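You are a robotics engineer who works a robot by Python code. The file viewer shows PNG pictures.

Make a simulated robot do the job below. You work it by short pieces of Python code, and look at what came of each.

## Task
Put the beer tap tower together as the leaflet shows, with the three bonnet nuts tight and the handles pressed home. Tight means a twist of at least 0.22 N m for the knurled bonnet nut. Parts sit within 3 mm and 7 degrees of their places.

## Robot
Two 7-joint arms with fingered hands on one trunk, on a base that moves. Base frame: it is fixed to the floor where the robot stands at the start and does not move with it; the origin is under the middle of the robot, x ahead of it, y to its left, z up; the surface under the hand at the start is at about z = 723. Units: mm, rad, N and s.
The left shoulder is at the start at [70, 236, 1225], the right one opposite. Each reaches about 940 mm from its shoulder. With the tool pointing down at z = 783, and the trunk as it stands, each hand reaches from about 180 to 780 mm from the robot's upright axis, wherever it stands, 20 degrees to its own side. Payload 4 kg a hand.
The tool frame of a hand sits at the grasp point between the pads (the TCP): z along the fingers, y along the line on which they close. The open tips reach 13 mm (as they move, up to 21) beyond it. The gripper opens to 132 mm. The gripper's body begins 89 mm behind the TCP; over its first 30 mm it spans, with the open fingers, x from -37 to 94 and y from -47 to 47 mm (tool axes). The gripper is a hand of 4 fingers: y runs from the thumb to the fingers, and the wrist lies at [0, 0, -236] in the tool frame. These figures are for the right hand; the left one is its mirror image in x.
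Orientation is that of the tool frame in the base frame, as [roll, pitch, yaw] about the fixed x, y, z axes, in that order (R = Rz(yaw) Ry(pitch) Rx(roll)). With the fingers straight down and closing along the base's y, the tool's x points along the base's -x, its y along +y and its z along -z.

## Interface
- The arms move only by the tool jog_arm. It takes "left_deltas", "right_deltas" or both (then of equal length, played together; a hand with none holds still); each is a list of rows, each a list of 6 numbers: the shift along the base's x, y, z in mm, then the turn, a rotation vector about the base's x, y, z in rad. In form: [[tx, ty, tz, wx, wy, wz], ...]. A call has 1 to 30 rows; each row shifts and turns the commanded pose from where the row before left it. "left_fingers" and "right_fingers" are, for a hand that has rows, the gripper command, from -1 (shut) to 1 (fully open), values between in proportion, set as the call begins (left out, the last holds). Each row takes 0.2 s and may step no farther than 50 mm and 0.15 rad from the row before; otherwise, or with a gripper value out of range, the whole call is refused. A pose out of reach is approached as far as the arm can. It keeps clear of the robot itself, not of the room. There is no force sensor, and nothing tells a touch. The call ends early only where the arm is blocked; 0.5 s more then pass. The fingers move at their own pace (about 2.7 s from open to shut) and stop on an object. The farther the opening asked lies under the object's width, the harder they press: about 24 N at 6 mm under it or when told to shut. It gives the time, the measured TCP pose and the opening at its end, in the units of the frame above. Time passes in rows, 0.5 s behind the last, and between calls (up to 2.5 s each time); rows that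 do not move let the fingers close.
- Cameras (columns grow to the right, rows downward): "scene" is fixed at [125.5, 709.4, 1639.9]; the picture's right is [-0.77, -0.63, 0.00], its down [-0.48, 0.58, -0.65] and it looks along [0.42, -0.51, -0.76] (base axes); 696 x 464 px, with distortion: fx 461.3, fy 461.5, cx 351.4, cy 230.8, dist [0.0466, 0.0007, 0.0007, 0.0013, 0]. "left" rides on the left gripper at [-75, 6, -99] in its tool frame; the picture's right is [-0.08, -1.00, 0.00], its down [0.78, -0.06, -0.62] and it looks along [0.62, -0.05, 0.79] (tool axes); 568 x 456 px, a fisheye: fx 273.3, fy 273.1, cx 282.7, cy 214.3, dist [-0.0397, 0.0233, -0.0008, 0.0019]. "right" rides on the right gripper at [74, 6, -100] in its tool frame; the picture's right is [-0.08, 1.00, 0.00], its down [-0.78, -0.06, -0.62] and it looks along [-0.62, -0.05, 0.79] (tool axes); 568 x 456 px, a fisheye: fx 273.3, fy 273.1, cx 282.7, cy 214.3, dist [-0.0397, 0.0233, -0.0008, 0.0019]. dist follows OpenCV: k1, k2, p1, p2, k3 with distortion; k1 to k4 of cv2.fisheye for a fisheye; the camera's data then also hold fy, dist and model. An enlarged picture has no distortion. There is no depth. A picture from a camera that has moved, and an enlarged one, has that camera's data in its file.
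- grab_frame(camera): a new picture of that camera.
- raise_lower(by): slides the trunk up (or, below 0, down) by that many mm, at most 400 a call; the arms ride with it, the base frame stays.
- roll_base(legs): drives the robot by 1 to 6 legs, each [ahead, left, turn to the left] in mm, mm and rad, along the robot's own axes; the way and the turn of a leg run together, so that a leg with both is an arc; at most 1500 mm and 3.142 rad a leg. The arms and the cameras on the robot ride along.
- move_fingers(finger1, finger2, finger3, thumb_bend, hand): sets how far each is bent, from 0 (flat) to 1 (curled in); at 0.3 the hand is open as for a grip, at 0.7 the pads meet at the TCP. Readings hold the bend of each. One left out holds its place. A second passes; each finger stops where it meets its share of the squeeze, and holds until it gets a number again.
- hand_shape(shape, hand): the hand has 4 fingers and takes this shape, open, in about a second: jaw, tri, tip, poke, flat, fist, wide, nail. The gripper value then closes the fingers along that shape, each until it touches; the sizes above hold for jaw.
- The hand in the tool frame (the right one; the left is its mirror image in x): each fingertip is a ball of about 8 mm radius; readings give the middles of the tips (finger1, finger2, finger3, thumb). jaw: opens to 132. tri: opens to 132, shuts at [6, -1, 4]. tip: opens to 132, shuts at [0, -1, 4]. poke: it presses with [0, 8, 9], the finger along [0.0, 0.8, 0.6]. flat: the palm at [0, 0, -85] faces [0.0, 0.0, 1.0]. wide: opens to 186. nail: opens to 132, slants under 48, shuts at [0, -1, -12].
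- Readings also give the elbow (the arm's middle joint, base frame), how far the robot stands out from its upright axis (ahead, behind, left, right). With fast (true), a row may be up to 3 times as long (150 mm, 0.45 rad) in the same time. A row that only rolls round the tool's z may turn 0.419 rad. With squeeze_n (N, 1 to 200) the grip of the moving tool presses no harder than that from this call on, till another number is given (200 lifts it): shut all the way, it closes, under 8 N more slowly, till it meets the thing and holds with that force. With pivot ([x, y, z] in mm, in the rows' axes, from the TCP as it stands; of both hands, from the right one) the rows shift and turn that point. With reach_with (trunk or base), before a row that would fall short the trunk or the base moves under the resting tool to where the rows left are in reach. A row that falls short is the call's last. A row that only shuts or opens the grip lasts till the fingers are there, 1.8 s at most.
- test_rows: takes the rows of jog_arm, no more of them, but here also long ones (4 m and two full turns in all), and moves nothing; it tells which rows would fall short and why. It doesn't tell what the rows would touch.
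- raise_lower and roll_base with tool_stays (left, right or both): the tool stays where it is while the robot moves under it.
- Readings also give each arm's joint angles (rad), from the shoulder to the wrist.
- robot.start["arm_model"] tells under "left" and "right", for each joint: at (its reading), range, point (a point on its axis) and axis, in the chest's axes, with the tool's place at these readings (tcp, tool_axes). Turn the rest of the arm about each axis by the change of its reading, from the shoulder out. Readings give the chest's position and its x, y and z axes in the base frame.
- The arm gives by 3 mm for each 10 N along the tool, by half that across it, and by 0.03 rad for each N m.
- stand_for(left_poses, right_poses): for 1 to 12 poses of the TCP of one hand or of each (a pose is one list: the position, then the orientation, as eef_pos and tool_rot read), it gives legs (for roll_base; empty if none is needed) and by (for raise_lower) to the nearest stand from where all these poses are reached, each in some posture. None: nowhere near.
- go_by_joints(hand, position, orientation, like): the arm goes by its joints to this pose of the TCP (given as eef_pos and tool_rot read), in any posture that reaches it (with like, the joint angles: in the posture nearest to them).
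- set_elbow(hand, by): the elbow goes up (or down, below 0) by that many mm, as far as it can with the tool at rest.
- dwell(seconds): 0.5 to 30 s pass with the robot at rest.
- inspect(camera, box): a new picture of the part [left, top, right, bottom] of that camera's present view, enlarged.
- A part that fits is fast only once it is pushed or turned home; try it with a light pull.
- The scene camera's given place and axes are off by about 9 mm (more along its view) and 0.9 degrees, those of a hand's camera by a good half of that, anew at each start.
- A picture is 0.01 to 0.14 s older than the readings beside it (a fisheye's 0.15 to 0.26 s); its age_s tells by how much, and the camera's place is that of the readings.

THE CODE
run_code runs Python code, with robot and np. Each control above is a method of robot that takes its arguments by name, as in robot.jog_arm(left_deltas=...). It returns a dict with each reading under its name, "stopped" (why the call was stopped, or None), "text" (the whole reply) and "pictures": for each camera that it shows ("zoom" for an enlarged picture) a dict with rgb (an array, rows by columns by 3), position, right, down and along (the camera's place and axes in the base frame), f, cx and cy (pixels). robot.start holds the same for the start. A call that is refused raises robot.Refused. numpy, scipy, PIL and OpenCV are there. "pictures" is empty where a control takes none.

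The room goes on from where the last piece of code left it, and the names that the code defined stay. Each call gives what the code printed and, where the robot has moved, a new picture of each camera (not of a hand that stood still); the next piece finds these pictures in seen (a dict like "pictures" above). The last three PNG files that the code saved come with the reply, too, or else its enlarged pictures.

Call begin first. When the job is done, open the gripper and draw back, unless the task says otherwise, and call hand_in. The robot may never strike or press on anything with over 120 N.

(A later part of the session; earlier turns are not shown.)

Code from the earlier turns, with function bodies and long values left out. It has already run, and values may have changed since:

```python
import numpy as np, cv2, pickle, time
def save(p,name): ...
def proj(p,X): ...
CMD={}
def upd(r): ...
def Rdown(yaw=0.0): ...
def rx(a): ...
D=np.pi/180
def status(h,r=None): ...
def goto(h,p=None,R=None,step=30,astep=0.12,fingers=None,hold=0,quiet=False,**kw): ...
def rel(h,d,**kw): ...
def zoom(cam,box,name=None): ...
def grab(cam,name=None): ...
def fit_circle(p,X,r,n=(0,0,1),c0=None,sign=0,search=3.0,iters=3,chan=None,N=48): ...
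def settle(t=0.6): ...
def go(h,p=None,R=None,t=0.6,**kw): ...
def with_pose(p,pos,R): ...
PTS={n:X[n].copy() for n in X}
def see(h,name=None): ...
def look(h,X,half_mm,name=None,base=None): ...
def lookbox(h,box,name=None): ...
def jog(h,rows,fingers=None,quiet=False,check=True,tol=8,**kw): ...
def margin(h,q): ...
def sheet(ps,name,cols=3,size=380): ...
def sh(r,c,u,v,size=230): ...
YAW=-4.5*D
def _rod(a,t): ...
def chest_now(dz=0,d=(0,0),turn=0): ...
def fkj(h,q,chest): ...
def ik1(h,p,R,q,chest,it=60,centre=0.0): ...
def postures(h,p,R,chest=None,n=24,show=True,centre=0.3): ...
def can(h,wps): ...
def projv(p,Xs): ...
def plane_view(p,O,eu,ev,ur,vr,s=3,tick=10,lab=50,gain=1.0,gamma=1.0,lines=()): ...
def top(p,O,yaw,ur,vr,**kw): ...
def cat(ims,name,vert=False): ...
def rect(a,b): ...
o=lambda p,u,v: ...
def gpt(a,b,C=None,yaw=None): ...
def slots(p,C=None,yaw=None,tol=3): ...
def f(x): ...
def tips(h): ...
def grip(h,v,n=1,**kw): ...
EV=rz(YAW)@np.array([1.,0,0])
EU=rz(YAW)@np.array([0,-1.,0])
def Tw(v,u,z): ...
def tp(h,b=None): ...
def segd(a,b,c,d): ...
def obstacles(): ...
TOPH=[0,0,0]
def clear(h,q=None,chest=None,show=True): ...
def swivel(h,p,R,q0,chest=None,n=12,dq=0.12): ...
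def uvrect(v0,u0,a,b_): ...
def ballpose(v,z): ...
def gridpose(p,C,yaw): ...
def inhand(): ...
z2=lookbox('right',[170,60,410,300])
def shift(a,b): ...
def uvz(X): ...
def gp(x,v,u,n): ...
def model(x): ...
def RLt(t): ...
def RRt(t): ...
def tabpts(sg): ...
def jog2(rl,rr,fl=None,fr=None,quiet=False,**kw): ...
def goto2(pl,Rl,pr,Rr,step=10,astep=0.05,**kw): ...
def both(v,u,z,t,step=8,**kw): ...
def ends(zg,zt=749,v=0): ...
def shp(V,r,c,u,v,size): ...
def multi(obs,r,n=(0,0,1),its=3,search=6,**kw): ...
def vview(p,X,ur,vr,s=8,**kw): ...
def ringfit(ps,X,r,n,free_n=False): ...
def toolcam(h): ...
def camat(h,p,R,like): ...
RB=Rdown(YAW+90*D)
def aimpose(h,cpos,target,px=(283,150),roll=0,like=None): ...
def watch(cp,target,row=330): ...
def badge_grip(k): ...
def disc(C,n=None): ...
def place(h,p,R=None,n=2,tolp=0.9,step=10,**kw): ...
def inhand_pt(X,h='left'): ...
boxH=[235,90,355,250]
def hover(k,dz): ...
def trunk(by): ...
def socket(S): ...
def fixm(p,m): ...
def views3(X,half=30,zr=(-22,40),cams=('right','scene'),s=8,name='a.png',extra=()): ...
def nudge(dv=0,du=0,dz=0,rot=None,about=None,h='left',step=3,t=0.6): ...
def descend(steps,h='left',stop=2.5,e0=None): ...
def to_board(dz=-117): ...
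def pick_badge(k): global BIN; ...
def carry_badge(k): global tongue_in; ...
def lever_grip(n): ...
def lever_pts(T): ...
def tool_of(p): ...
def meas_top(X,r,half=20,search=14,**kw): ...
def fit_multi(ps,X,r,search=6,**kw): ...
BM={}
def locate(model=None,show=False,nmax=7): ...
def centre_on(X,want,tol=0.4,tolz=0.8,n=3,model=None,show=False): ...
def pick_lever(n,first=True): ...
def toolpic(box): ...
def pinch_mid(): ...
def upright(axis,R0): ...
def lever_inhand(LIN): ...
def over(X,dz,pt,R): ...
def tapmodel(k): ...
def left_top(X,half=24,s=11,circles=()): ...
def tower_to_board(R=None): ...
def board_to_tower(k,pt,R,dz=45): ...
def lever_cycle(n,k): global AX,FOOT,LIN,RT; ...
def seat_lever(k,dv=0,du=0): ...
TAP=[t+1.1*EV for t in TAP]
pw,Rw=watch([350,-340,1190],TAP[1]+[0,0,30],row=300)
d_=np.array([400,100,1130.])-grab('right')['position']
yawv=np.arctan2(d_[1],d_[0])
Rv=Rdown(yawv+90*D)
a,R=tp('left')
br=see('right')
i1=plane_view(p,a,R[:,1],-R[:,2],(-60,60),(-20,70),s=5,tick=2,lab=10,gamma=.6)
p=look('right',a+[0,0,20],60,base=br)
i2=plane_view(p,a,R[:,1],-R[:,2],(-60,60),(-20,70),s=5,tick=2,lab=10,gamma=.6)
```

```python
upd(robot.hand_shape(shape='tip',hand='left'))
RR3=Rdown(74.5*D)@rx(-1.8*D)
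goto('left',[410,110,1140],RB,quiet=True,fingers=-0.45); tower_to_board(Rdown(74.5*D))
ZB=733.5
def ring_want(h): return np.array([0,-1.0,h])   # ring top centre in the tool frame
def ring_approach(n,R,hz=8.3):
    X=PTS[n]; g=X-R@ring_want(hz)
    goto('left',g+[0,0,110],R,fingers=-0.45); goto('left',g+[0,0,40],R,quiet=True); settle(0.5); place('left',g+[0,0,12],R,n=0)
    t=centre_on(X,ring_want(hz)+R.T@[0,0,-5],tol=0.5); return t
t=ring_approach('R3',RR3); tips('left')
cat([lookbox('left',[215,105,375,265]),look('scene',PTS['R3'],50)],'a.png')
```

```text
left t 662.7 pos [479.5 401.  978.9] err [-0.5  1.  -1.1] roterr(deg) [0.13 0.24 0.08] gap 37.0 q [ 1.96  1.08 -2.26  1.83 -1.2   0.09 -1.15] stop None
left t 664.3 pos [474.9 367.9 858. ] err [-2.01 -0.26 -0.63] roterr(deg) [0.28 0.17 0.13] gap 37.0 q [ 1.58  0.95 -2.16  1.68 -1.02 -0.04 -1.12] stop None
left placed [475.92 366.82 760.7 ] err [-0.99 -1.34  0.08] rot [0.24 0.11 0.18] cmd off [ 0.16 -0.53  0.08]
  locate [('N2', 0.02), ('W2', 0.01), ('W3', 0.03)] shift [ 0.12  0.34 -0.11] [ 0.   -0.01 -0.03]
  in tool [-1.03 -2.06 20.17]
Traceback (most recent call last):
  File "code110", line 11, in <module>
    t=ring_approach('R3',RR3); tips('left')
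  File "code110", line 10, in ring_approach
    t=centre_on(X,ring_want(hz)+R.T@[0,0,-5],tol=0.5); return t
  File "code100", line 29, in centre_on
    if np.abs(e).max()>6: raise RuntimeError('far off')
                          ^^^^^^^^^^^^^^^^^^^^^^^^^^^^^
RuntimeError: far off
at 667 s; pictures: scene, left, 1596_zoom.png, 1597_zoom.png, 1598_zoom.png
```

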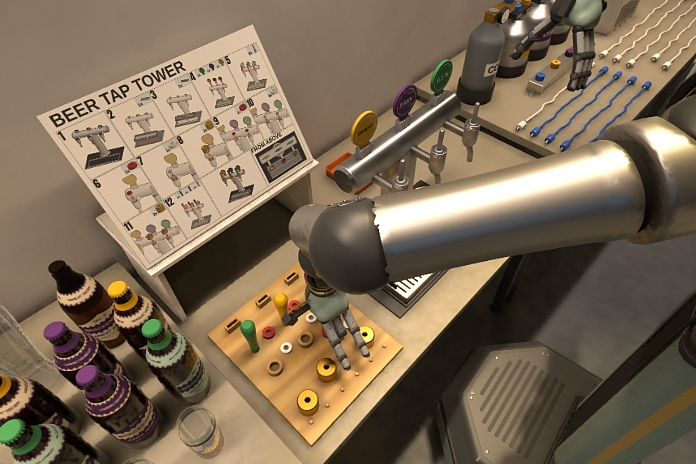

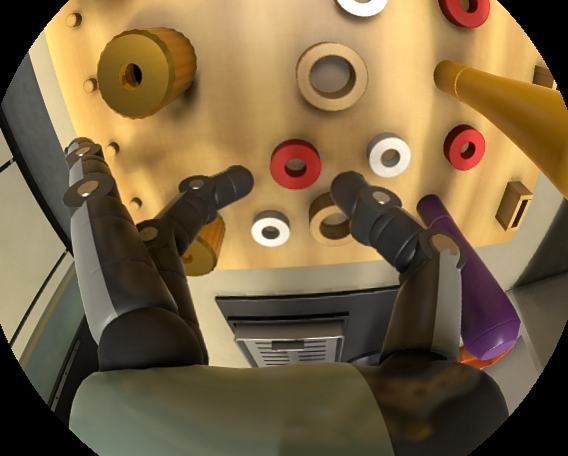

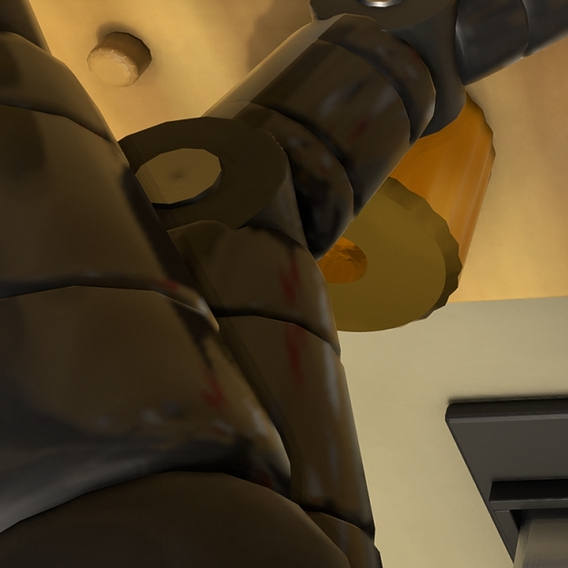

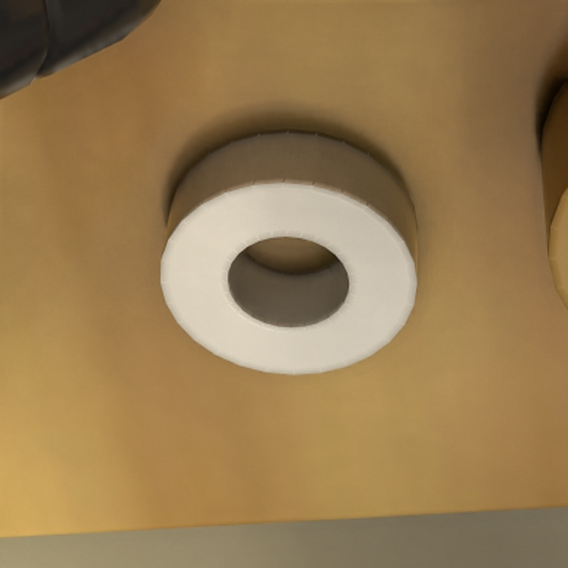

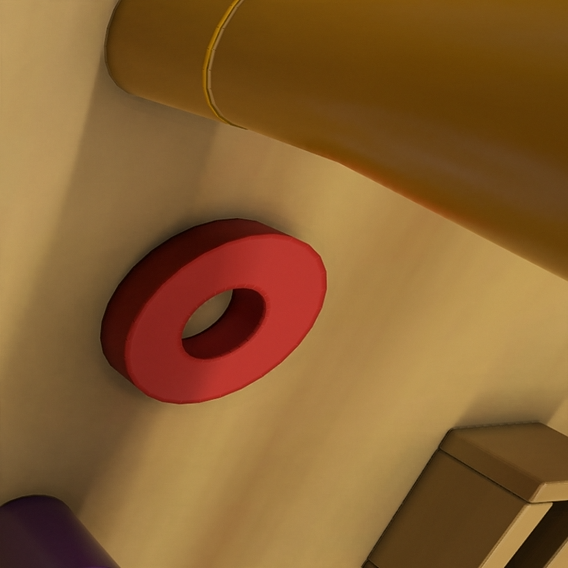

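```python
import inspect as _i
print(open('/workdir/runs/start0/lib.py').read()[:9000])
print(BM.keys())
settle(0.5); status('left')
look('scene',PTS['R3']+np.array([30,40,60]),190,name='a.png')
```

```text
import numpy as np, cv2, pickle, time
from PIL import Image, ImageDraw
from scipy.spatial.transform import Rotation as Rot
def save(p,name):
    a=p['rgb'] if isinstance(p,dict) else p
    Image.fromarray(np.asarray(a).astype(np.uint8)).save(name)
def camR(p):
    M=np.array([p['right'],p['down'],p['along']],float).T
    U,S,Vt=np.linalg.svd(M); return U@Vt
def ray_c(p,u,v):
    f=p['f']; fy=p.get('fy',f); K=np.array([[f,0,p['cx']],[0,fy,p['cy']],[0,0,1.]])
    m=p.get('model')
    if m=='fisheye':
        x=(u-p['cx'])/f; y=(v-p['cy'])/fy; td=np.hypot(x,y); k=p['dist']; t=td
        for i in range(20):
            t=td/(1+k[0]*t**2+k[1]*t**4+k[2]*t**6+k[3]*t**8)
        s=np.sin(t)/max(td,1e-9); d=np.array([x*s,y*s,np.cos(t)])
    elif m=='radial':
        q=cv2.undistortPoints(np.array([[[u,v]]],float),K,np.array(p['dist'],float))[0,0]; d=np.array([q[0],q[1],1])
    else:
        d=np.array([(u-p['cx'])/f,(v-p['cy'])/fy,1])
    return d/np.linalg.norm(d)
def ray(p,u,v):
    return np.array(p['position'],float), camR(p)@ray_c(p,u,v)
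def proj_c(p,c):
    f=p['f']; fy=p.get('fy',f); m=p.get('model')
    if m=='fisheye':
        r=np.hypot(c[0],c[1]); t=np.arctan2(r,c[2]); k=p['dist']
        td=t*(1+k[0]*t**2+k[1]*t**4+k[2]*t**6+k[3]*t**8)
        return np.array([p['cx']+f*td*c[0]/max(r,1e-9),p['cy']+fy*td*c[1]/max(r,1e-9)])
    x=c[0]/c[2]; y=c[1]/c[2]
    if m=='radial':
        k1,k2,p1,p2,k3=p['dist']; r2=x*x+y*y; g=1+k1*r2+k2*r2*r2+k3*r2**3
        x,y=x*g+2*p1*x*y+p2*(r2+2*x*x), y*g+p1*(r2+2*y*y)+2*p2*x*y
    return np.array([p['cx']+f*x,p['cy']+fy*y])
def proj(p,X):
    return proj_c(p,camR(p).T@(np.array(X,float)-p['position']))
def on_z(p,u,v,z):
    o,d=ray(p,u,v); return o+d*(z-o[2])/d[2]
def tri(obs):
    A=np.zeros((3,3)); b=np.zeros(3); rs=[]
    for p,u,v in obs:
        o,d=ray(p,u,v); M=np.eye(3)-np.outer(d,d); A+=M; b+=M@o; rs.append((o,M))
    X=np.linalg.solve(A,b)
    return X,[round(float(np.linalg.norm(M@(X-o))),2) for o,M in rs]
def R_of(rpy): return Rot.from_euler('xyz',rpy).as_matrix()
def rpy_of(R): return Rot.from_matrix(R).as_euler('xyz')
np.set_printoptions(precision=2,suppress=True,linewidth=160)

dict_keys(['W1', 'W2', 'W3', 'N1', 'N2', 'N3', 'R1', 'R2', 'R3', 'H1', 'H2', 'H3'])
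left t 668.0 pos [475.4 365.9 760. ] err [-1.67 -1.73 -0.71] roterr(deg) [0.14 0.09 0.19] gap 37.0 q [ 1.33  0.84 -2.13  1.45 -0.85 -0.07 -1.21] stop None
at 668 s; pictures: scene, a.png
```

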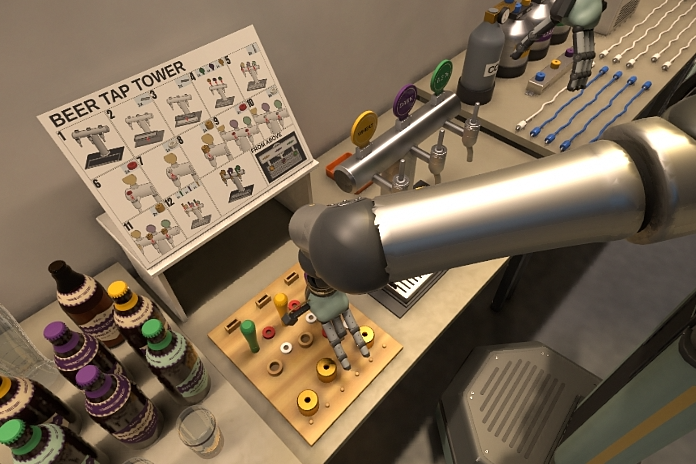

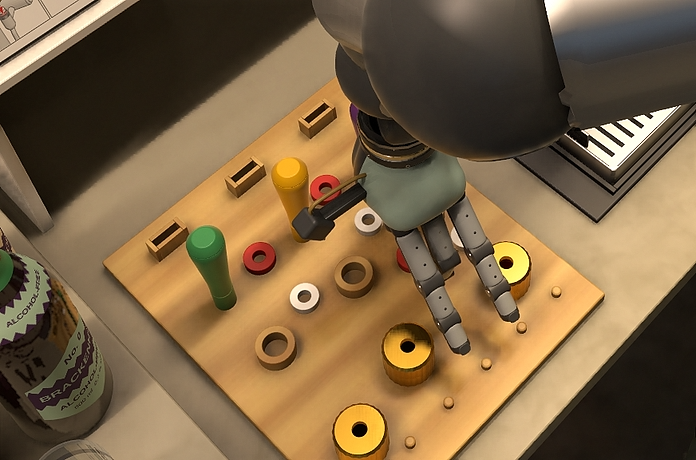

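```python
rel('left',[0,0,-6.5],step=3,quiet=True); settle(0.6)
t=centre_on(PTS['R3'],ring_want(8.3)+RR3.T@[0,0,-5],tol=0.5)
status('left'); print(tips('left'))
p=see('left'); save(p,'b.png')
save(zoom('left',boxH),'a.png')
```

```text
locate [('W2', 0.07), ('W3', 0.06)] shift [ 0.49 -0.94 -0.21] [ 0.   -0.07 -0.05]
  in tool [-0.8  -1.71 13.42]
  locate [('W2', 0.05), ('W3', 0.06)] shift [ 0.42 -0.37 -0.88] [ 0.02 -0.06 -0.03]
  in tool [ 0.02 -1.71 13.03]
  locate [('N2', 0.02), ('W3', 0.01)] shift [ 0.45 -0.32 -0.12] [-0.03 -0.02 -0.01]
  in tool [ 0.23 -0.88 12.91]
left t 671.3 pos [476.7 368.6 753.9] err [-1.45  0.58 -0.39] roterr(deg) [0.23 0.19 0.25] gap 37.0 q [ 1.32  0.83 -2.13  1.43 -0.84 -0.07 -1.21] stop None
tip gap 37.0 bend [0.03, 0.59, 0.02, 0.59] [[-22.8, 99.5, -8.8], [-0.7, 25.7, 4.4], [23.6, 100.7, -10.6], [-0.1, -27.4, 3.2]]
None
at 671 s; pictures: scene, left, b.png, a.png
```

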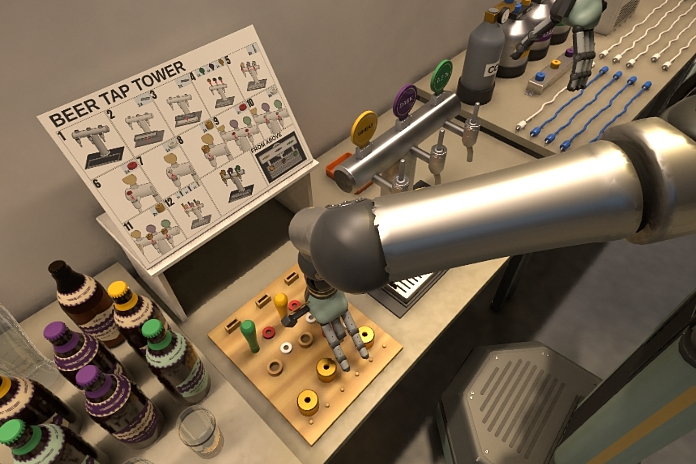

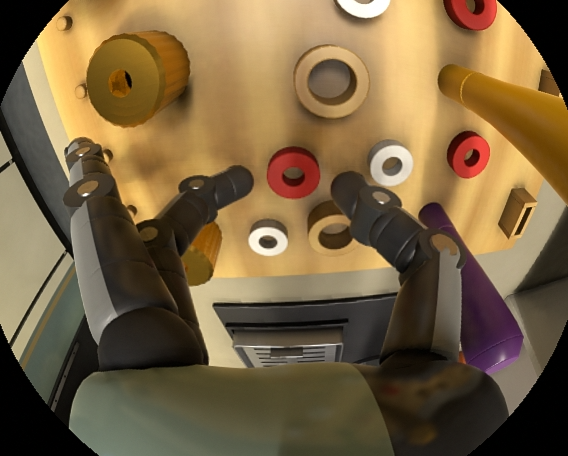

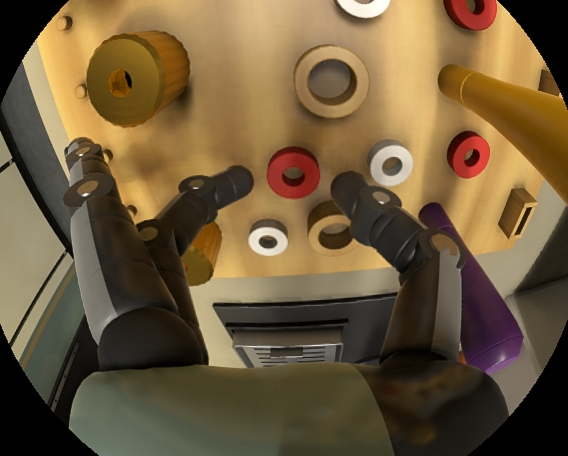

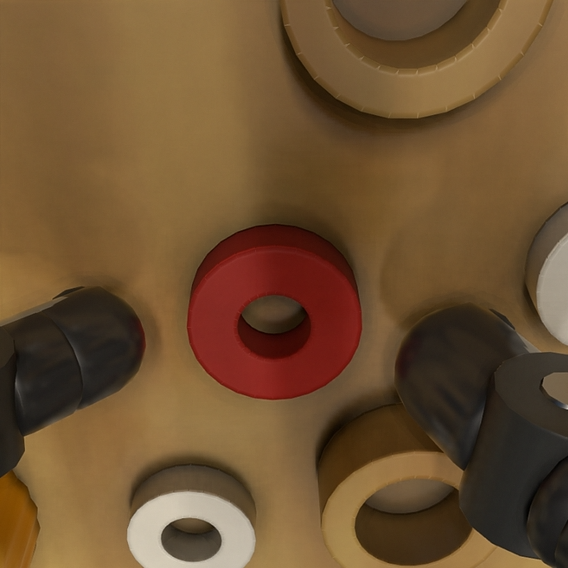

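```python
descend([2,2,1,1],stop=0.9); print(tips('left')); save(zoom('left',boxH),'a.png')
```

```text
z 750.9 lag -0.5 xy err [-0.96 -0.38] gap 37.0
  z 749.7 lag 0.3 xy err [-0.84  0.05] gap 37.0
  z 749.0 lag 0.7 xy err [-0.36 -0.14] gap 37.0
  z 747.3 lag -0.1 xy err [-1.7   0.79] gap 37.0
tip gap 37.0 bend [0.03, 0.59, 0.02, 0.59] [[-22.8, 99.5, -8.8], [-0.7, 25.7, 4.4], [23.6, 100.7, -10.6], [-0.1, -27.4, 3.2]]
None
at 675 s; pictures: scene, left, a.png
```

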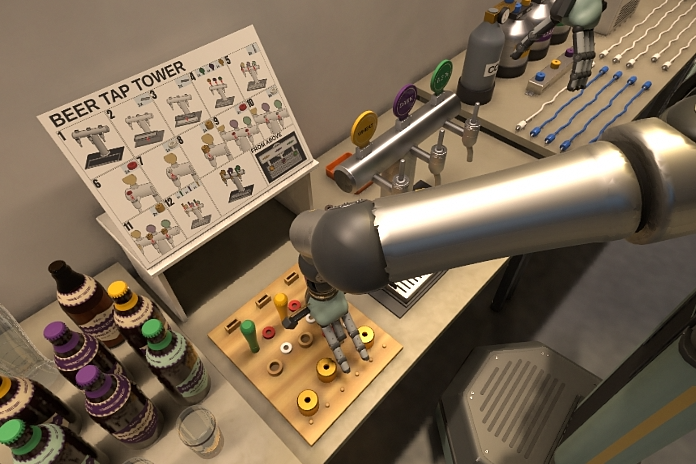

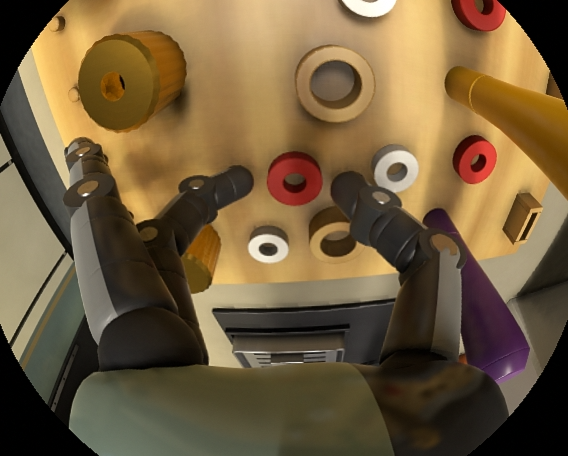

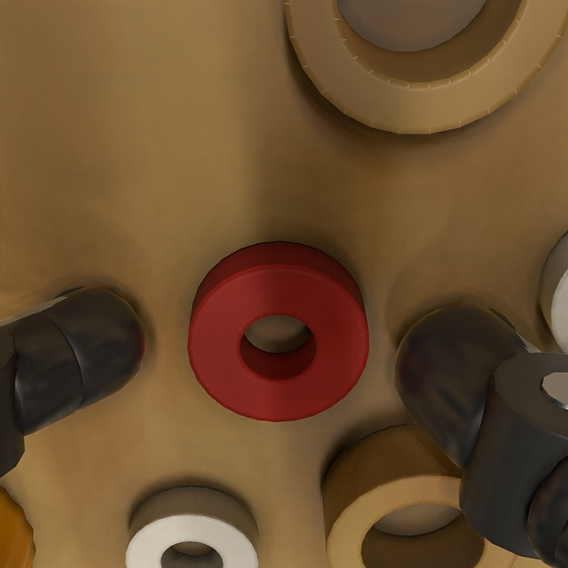

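```python
for i in range(3):
    a,R=locate(); print('ring in tool',R.T@(PTS['R3']-a),'z',a[2],'cmd',CMD['left'][0][2])
    if i<2:
        rel('left',[0,0,-1.0],quiet=True); settle(0.6); tips('left')
save(zoom('left',boxH),'a.png')
```

```text
locate [('N2', 0.03), ('W3', 0.02)] shift [ 0.33 -0.61 -0.25] [-0.04 -0.02 -0.02]
ring in tool [ 0.01 -1.14  6.71] z 747.0423757783369 cmd 748.2931615234713
tip gap 36.4 bend [0.03, 0.59, 0.02, 0.59] [[-22.8, 99.5, -8.8], [-0.7, 25.7, 4.4], [23.6, 100.7, -10.6], [0.3, -27.3, 2.6]]
  locate [('W2', 0.03), ('W3', 0.05)] shift [-0.91  0.77 -0.53] [ 0.05  0.   -0.07]
ring in tool [ 0.28 -0.18  6.49] z 746.7893001649666 cmd 747.2931615234713
tip gap 36.6 bend [0.03, 0.59, 0.02, 0.59] [[-22.8, 99.5, -8.8], [-0.7, 25.7, 4.4], [23.6, 100.7, -10.6], [-0.3, -27.1, 2.8]]
  locate [('W2', 0.01), ('W3', 0.03)] shift [-1.4   0.28 -0.11] [ 0.02  0.02 -0.05]
ring in tool [0.18 0.19 6.25] z 746.5421004130754 cmd 746.2931615234713
at 677 s; pictures: scene, a.png
```

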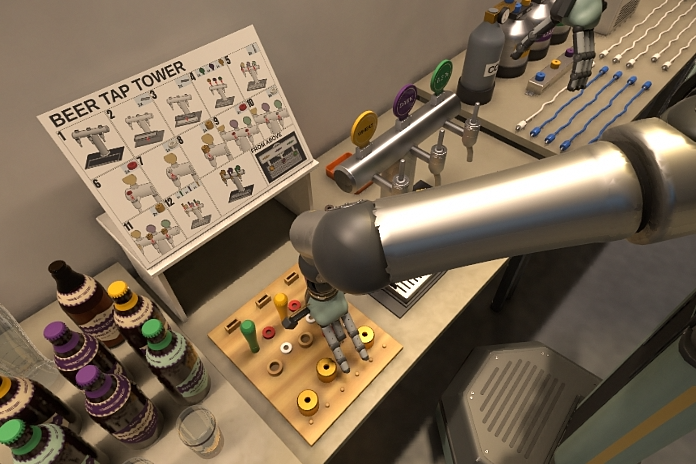

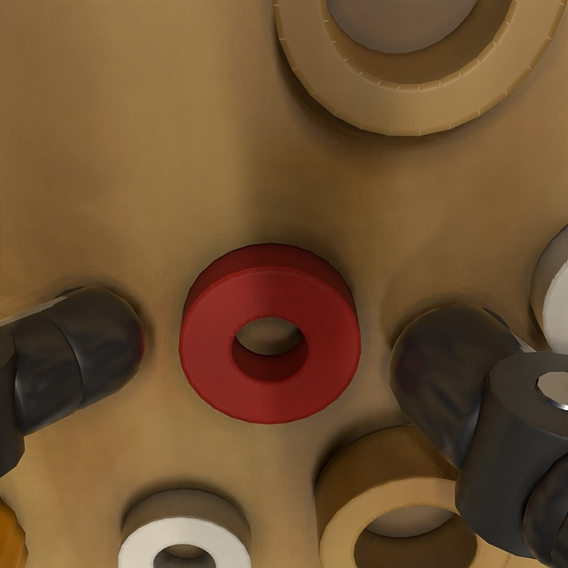

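```python
rel('left',[0,0,1.7],quiet=True); settle(0.6); tips('left')
a,R=locate(); print('ring in tool',R.T@(PTS['R3']-a),'z',a[2])
grip('left',-1,n=3,squeeze_n=5); tips('left'); settle(1.0); tips('left')
save(zoom('left',boxH),'a.png')
```

```text
tip gap 36.5 bend [0.03, 0.59, 0.02, 0.59] [[-22.8, 99.5, -8.8], [-0.7, 25.7, 4.4], [23.6, 100.7, -10.6], [0.0, -28.0, 4.0]]
  locate [('W2', 0.02), ('W3', 0.03)] shift [ 0.18 -0.15 -0.88] [ 0.02 -0.02 -0.  ]
ring in tool [ 0.36 -0.91  6.74] z 747.0687665474429
tip gap 22.0 bend [0.15, 0.65, 0.14, 0.63] [[-23.5, 87.9, -0.7], [0.0, 17.0, 4.1], [22.9, 91.1, -3.1], [0.4, -21.0, 3.2]]
tip gap 22.0 bend [0.12, 0.65, 0.22, 0.63] [[-22.4, 90.7, -3.0], [0.0, 17.0, 4.1], [21.8, 82.4, 2.3], [0.4, -21.0, 3.2]]
at 681 s; pictures: scene, left, a.png
```

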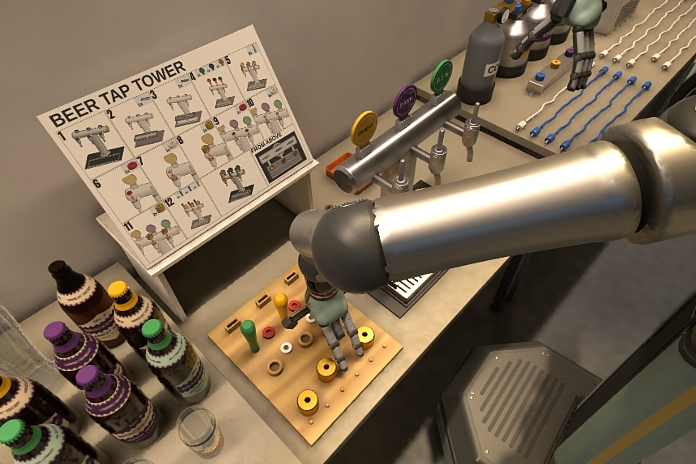

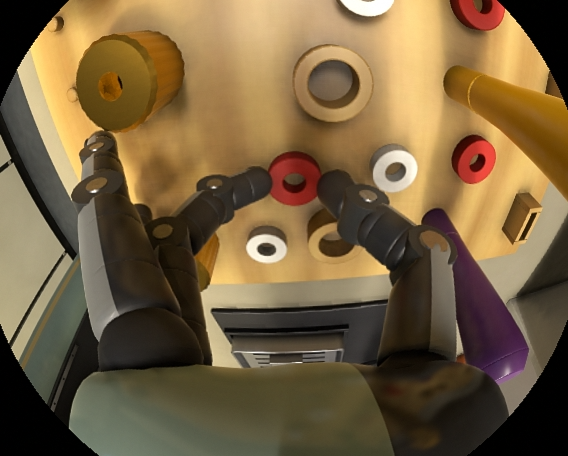

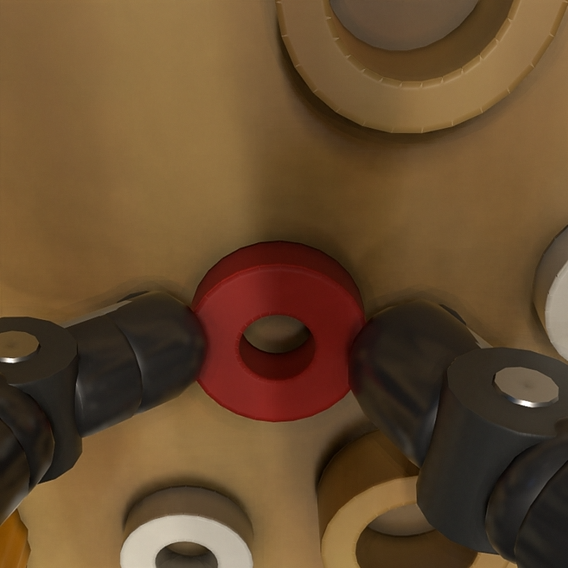

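```python
upd(robot.move_fingers(finger1=0,finger3=0,hand='left')); tips('left')
rel('left',[0,0,5],step=2.5,quiet=True); settle(0.5); tips('left'); z1=zoom('left',boxH)
settle(4); tips('left'); z2=zoom('left',boxH); cat([z1['rgb'],z2['rgb']],'a.png')
```

```text
fingers gap 104.8 bend [0.08, 0.65, 0.15, 0.63] [[-23.6, 96.6, -7.5], [0.0, 17.0, 4.1], [23.1, 87.8, -0.9], [0.4, -21.0, 3.2]]
fingers gap 105.4 bend [0.02, 0.69, 0.15, 0.64] [[-22.8, 100.7, -10.9], [0.9, 11.1, 2.3], [23.0, 88.1, -0.8], [-0.4, -16.3, 1.7]]
fingers gap 104.1 bend [0.03, 0.69, 0.14, 0.65] [[-23.2, 100.2, -9.8], [0.9, 11.1, 2.3], [22.9, 88.9, -1.7], [-0.4, -16.3, 1.7]]
Traceback (most recent call last):
  File "code117", line 3, in <module>
    settle(4); tips('left'); z2=zoom('left',boxH); cat([z1['rgb'],z2['rgb']],'a.png')
                                                   ~~~^^^^^^^^^^^^^^^^^^^^^^^^^^^^^^^
IndexError: only integers, slices (`:`), ellipsis (`...`), numpy.newaxis (`None`) and integer or boolean arrays are valid indices
at 688 s; pictures: scene, left, 1717_zoom.png, 1719_zoom.png
```

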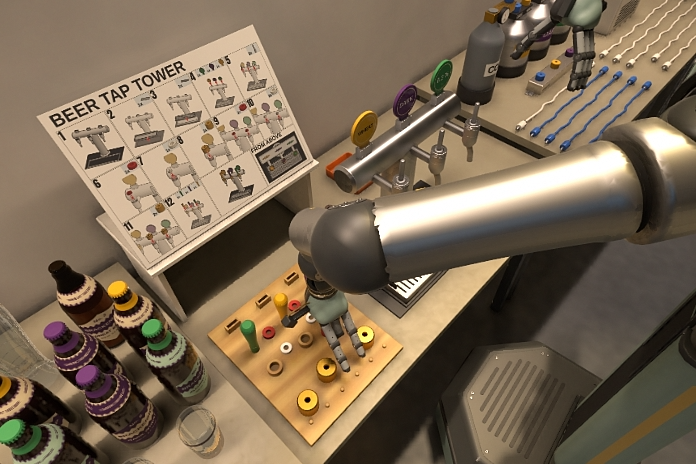

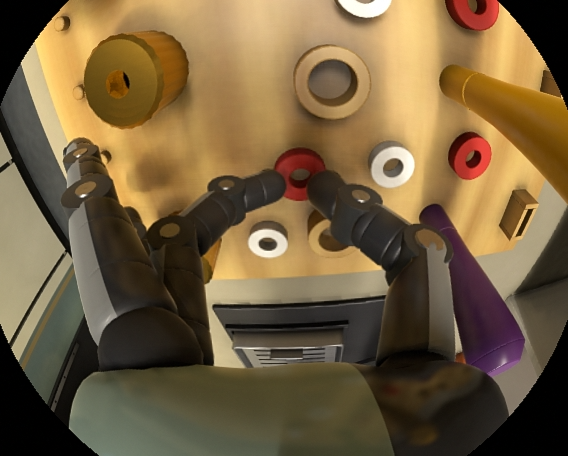

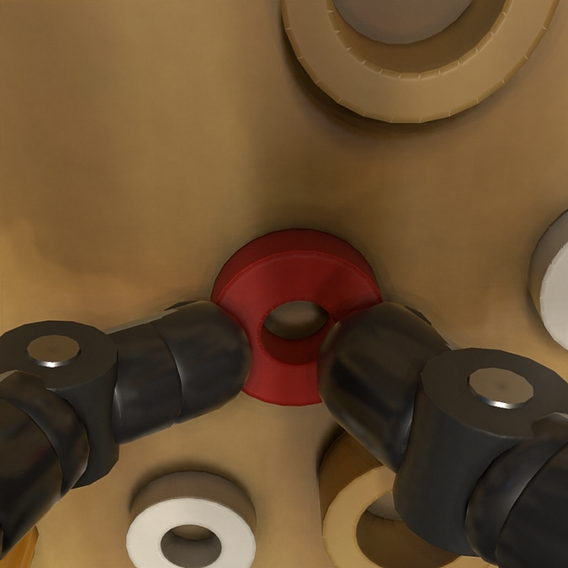

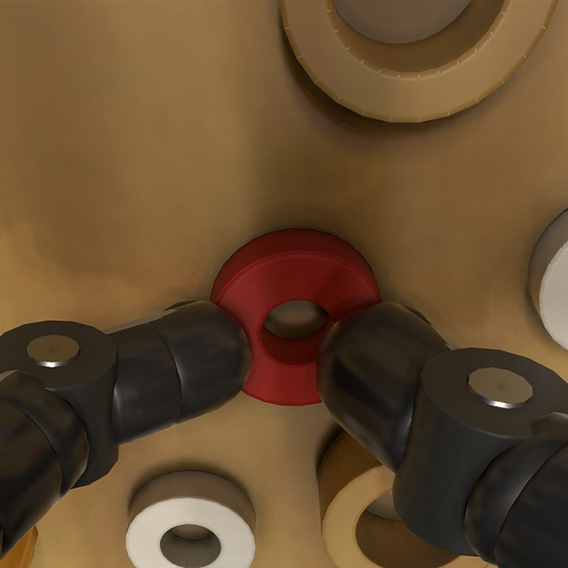

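```python
upd(robot.hand_shape(shape='tip',hand='left')); tips('left')
rel('left',[0,0,60],step=10,quiet=True); grip('left',-0.45,n=2); settle(0.6); tips('left')
a,R=locate(show=True)
b=see('left')
im=top(b,np.array([480,400,733.5]),YAW,(-160,160),(-150,150),s=3,tick=10,lab=50,gamma=.9); save(im,'a.png')
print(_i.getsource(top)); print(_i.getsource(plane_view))
```

```text
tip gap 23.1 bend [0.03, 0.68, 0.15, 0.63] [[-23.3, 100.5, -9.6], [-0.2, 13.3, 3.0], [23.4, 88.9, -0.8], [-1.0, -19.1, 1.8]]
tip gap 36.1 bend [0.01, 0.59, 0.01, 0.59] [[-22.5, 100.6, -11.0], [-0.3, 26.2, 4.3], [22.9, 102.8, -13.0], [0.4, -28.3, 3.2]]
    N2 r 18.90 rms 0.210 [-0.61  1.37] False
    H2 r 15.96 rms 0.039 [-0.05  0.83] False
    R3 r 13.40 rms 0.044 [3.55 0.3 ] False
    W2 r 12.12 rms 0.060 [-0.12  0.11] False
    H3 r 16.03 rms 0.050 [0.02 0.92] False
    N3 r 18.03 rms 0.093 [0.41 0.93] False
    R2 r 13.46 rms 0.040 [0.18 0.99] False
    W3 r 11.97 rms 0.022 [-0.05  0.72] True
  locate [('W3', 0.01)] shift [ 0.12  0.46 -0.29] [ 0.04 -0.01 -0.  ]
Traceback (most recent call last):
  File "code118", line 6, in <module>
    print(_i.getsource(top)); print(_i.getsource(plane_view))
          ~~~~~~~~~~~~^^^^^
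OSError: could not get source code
at 694 s; pictures: scene, left, a.png
```

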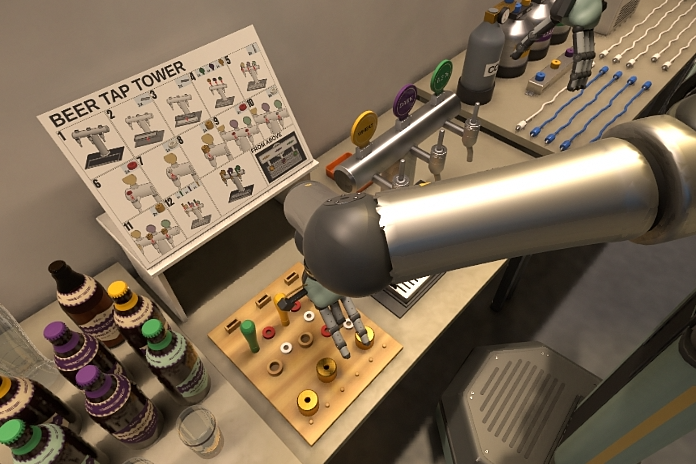

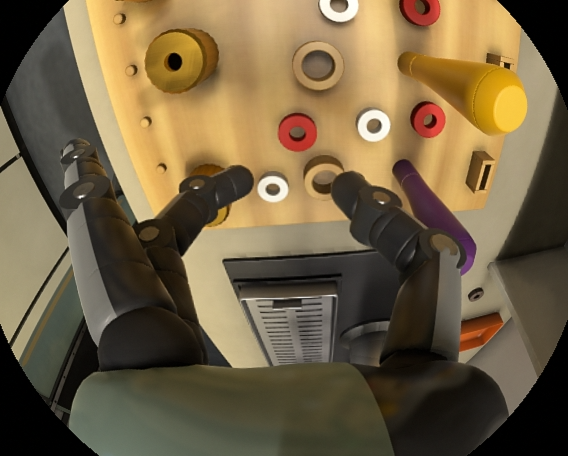

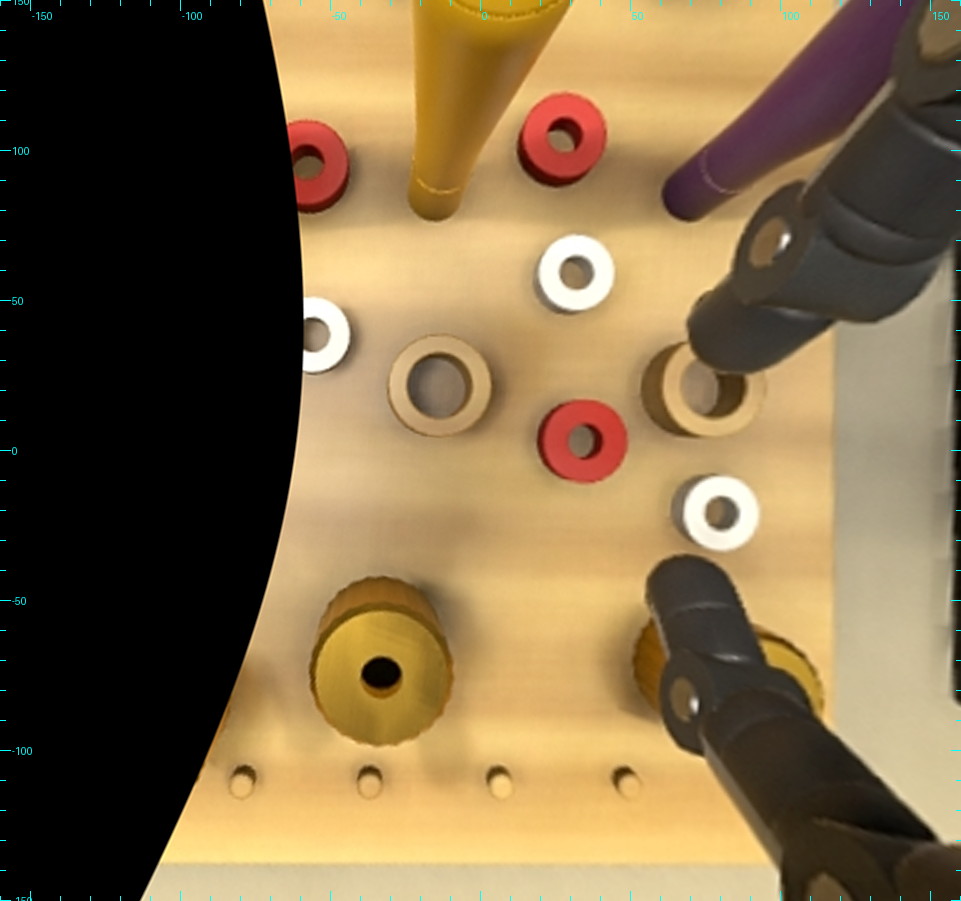

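```python
B0=np.array([480,400,733.5])
def bd(u,v,z=733.5): return np.array([B0[0],B0[1],z])+u*EU+v*EV
def buv(X): d=np.array(X)-B0; return np.array([d@EU,d@EV])
for n in PTS: print(n,buv(PTS[n]))
def find_ring(n,X=None,r=None,show=None):
    X=np.array(PTS[n] if X is None else X,float); r=r or {'R':13.0,'W':12.0}[n[0]]
    a,R=locate(); b=see('left'); t,Rc=toolcam('left'); b=with_pose(b,a+R@t,R@Rc)
    p=look('left',X,r*2.2+3,base=b); pxmm=p['f']/np.linalg.norm(X-p['position'])
    im=top(p,X,YAW,(-20,20),(-20,20),s=12,tick=1,lab=10,gamma=.8,lines=[[(q*np.cos(t),q*np.sin(t)) for t in np.linspace(0,2*np.pi,40)] for q in (r,5.6)])
    if show: save(im,show)
    return im
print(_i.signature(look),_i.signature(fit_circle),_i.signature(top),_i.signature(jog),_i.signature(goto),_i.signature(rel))
print(BM['W2'],BM['R3'])
BM.pop('R3')
PTS['R3']=PTS['R3']+3.3*np.array([0.964,-0.267,0])
find_ring('R3',show='a.png')
```

```text
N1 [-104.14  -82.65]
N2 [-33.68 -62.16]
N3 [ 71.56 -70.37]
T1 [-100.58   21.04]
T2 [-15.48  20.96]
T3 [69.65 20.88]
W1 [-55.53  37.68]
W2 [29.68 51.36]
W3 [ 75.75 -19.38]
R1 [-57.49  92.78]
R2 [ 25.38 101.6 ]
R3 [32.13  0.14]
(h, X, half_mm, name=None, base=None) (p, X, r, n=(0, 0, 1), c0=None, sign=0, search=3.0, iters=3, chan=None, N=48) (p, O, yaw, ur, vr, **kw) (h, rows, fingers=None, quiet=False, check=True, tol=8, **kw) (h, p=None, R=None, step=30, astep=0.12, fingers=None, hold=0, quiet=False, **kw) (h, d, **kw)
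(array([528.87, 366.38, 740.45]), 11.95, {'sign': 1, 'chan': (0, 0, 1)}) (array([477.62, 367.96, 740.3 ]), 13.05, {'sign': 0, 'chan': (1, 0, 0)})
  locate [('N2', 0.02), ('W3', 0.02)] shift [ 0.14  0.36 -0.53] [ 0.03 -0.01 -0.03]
at 694 s; pictures: a.png
```

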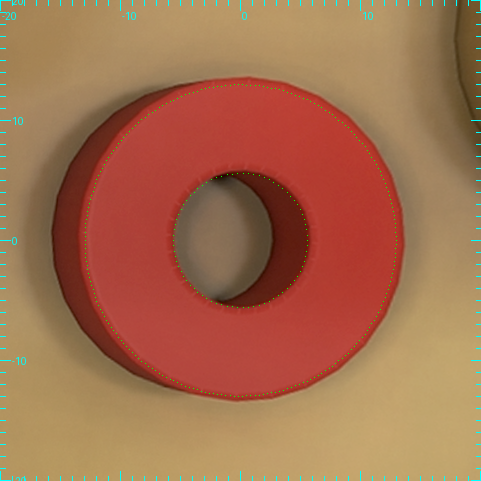

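```python
def gv(gap): return gap/66.0-1   # rough: opening -> gripper value
X=PTS['R3']; g=X-RR3@ring_want(7.5)
place('left',g+[0,0,5],RR3,n=0,step=15)
t=centre_on(X,ring_want(7.5)+RR3.T@[0,0,-5],tol=0.5)
rel('left',[0,0,-(t[2]-7.6)],step=2.5,quiet=True); settle(0.5)
a,R=locate(); print(R.T@(X-a))
grip('left',gv(23),n=2,squeeze_n=2.5); tips('left')
d=bd(22,-30)-bd(*buv(X)); 
rel('left',d,step=5,quiet=True); tips('left')
grip('left',-0.45,n=3,squeeze_n=12); tips('left')
save(zoom('left',boxH),'a.png')
```

```text
left placed [479.73 368.66 753.06] err [-0.34  1.38  0.24] rot [0.24 0.16 0.18] cmd off [0.5  0.48 0.99]
  locate [('N2', 0.02), ('W3', 0.02)] shift [-0.05 -0.48 -0.6 ] [-0.01 -0.   -0.01]
  in tool [ 0.8  -1.84 12.11]
  locate [('W2', 0.16), ('W3', 0.15)] shift [0.55 1.44 1.15] [ 0.04 -0.11 -0.49]
  in tool [ 1.89 -0.77 14.36]
  locate [('W2', 0.18), ('N3', 0.02), ('W3', 0.4)] shift [ 0.32  0.09 -0.25] [ 0.07 -0.11 -0.35]
  in tool [-2.32 -0.92 11.01]
  locate [('W3', 0.02)] shift [ 0.57  0.29 -0.47] [ 0.03 -0.02  0.01]
[-1.33 -1.87  7.91]
tip gap 24.2 bend [0.02, 0.63, 0.02, 0.62] [[-23.5, 102.3, -10.5], [0.1, 19.4, 5.0], [23.0, 101.3, -10.9], [-0.4, -22.1, 5.0]]
tip gap 24.2 bend [0.01, 0.63, 0.02, 0.62] [[-22.5, 102.8, -11.5], [0.1, 19.4, 5.0], [23.0, 101.3, -10.9], [-0.4, -22.1, 5.0]]
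tip gap 36.4 bend [0.01, 0.59, 0.02, 0.59] [[-22.5, 102.8, -11.5], [-0.1, 26.1, 4.8], [23.0, 101.3, -10.9], [0.9, -27.4, 4.1]]
at 704 s; pictures: scene, left, a.png
```

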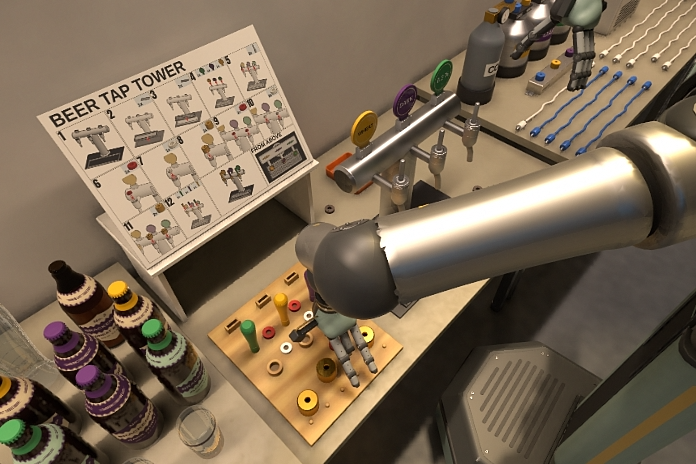

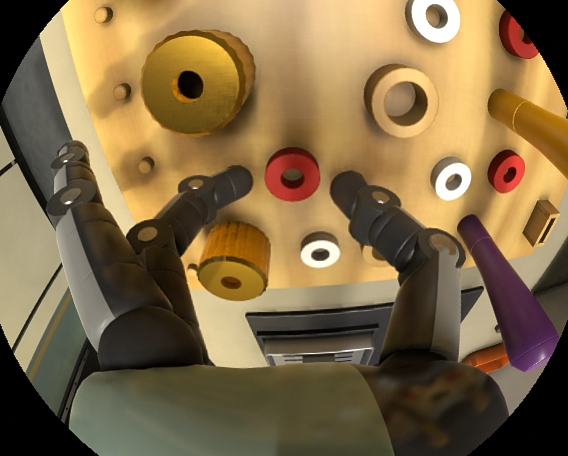

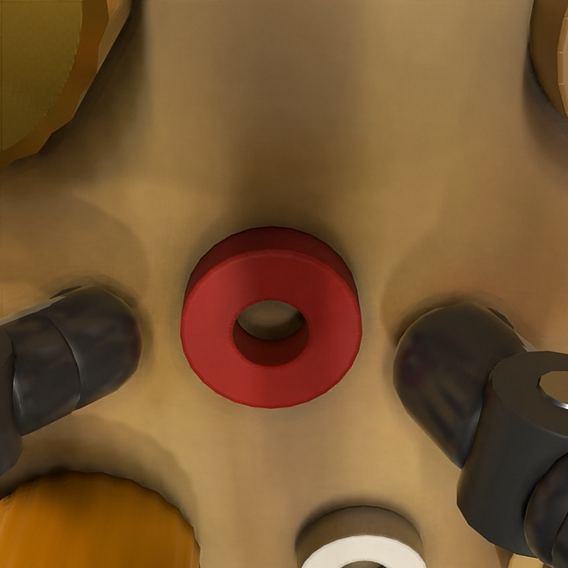

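```python
rel('left',[0,0,55],step=10,quiet=True)
RN=Rdown(83*D)
PTS['R3']=bd(22,-30,740.3)
goto('left',PTS['R3']+[0,0,55],RN,quiet=True)
upd(robot.hand_shape(shape='nail',hand='left')); tips('left')
grip('left',-0.45,n=2,squeeze_n=20); settle(1.0); tips('left')
im=find_ring('R3'); 
p=look('scene',tp('left')[0]+[0,0,20],110)
cat([im,p['rgb']],'a.png')
```

```text
nail gap 131.7 bend [0.01, 0.31, 0.02, 0.33] [[-22.5, 102.8, -11.5], [0.1, 72.7, 6.3], [23.0, 101.3, -10.9], [0.0, -72.7, 5.1]]
nail gap 36.3 bend [0.02, 0.64, 0.03, 0.46] [[-23.0, 101.2, -10.1], [-0.4, 26.0, -10.9], [22.9, 100.0, -9.1], [-0.1, -28.1, -12.0]]
  locate [('N2', 0.07), ('W1', 0.04), ('W3', 0.04)] shift [ 0.08 -0.05 -0.81] [0.05 0.01 0.03]
Traceback (most recent call last):
  File "code121", line 9, in <module>
    cat([im,p['rgb']],'a.png')
    ~~~^^^^^^^^^^^^^^^^^^^^^^^
IndexError: only integers, slices (`:`), ellipsis (`...`), numpy.newaxis (`None`) and integer or boolean arrays are valid indices
at 712 s; pictures: scene, left, 1815_zoom.png, 1817_zoom.png, 1820_zoom.png
```

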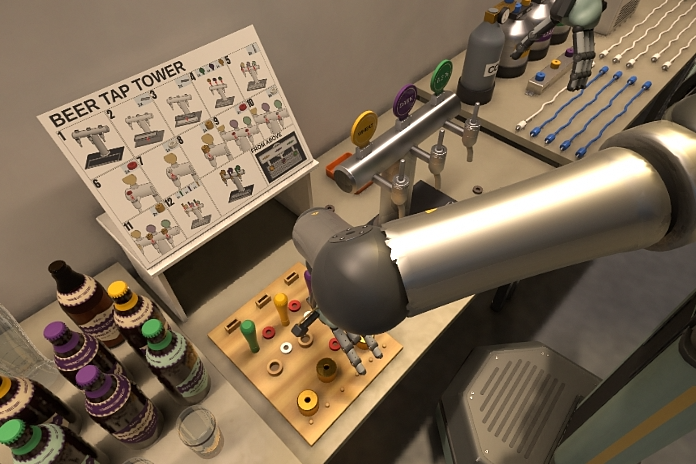

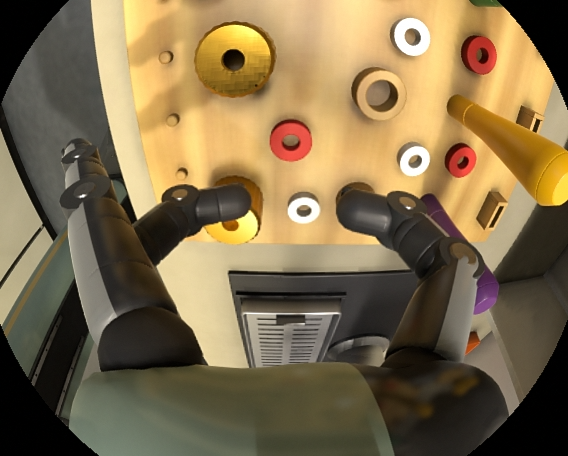

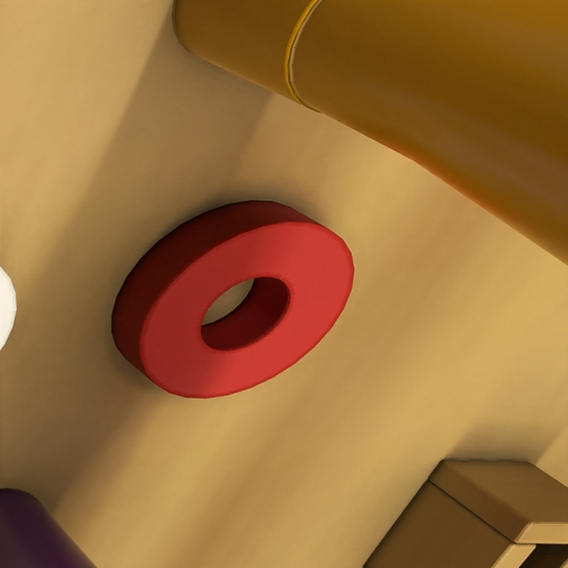

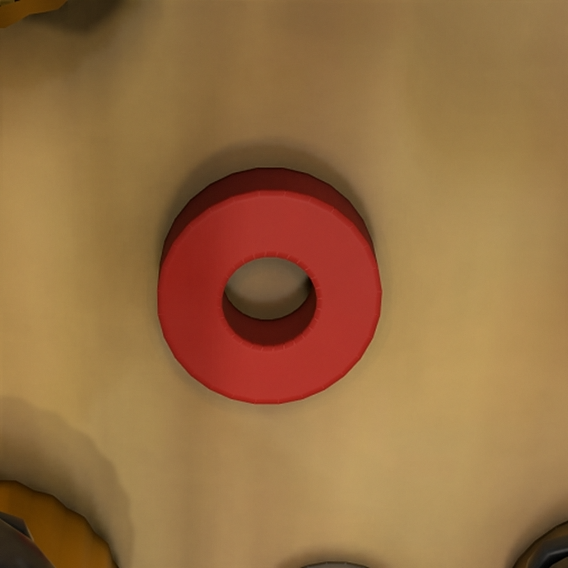

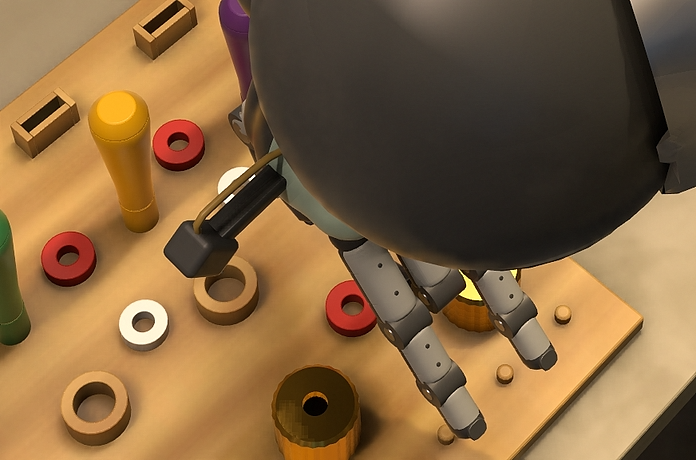

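```python
from scipy import ndimage as ndi
from scipy.optimize import least_squares
def located_pic(model=None):
    a,R=locate(model); b=see('left'); t,Rc=toolcam('left'); return with_pose(b,a+R@t,R@Rc),a,R
def ring_mask(rgb,kind):
    a=np.asarray(rgb,float)+1
    if kind=='R': return (a[...,1]/a[...,0]<0.52)&(a[...,0]>35)
    return (a[...,2]/a[...,0]>0.70)
def ring_fit(n,X=None,show=None,b=None):
    """centre of a ring lying on the board: far half of the outline of its top face"""
    X=np.array(PTS[n] if X is None else X,float); r={'R':13.45,'W':12.2}[n[0]]
    if b is None: b,a,R=located_pic()
    p=look('left',X,r*2.0+3,base=b); a=np.asarray(p['rgb'],float)+1
    f=(a[...,1]/a[...,0]) if n[0]=='R' else -(a[...,2]/a[...,0]); f=ndi.gaussian_filter(f,1.0)
    c=X.copy()
    for it,sr in enumerate((4.5,2.0,1.2)):
        d=c-p['position']; a0=np.arctan2(d[1],d[0]); pts=[]
        for th in a0+np.linspace(-85,85,45)*D:
            rs=np.linspace(r-sr,r+sr,61); e=np.array([np.cos(th),np.sin(th),0]); uv=np.array([proj(p,c+q*e) for q in rs])
            v=ndi.map_coordinates(f,[uv[:,1],uv[:,0]],order=1); g=np.gradient(v); k=np.argmax(g); pts.append((c+rs[k]*e)[:2])
        pts=np.array(pts); s=least_squares(lambda x:np.linalg.norm(pts-x,axis=1)-r,c[:2],loss='soft_l1',f_scale=0.15); c[:2]=s.x
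    print('  ring',n,c,'moved',c-X,'rms %.2f'%np.sqrt(np.mean(s.fun**2)))
    im=top(p,c,YAW,(-20,20),(-20,20),s=12,tick=1,lab=10,gamma=.8,lines=[[(q*np.cos(t),q*np.sin(t)) for t in np.linspace(0,2*np.pi,40)] for q in (r,5.6)])
    if show: save(im,show)
    return c
PTS['R3']=ring_fit('R3',show='a.png')
BM.pop('W2',None) if False else None
```

```text
locate [('N2', 0.07), ('W1', 0.04), ('W3', 0.04)] shift [ 0.08 -0.05 -0.81] [0.05 0.01 0.03]
  ring R3 [447.13 380.28 740.3 ] moved [-1.23 -0.15  0.  ] rms 0.05
at 712 s; pictures: a.png
```

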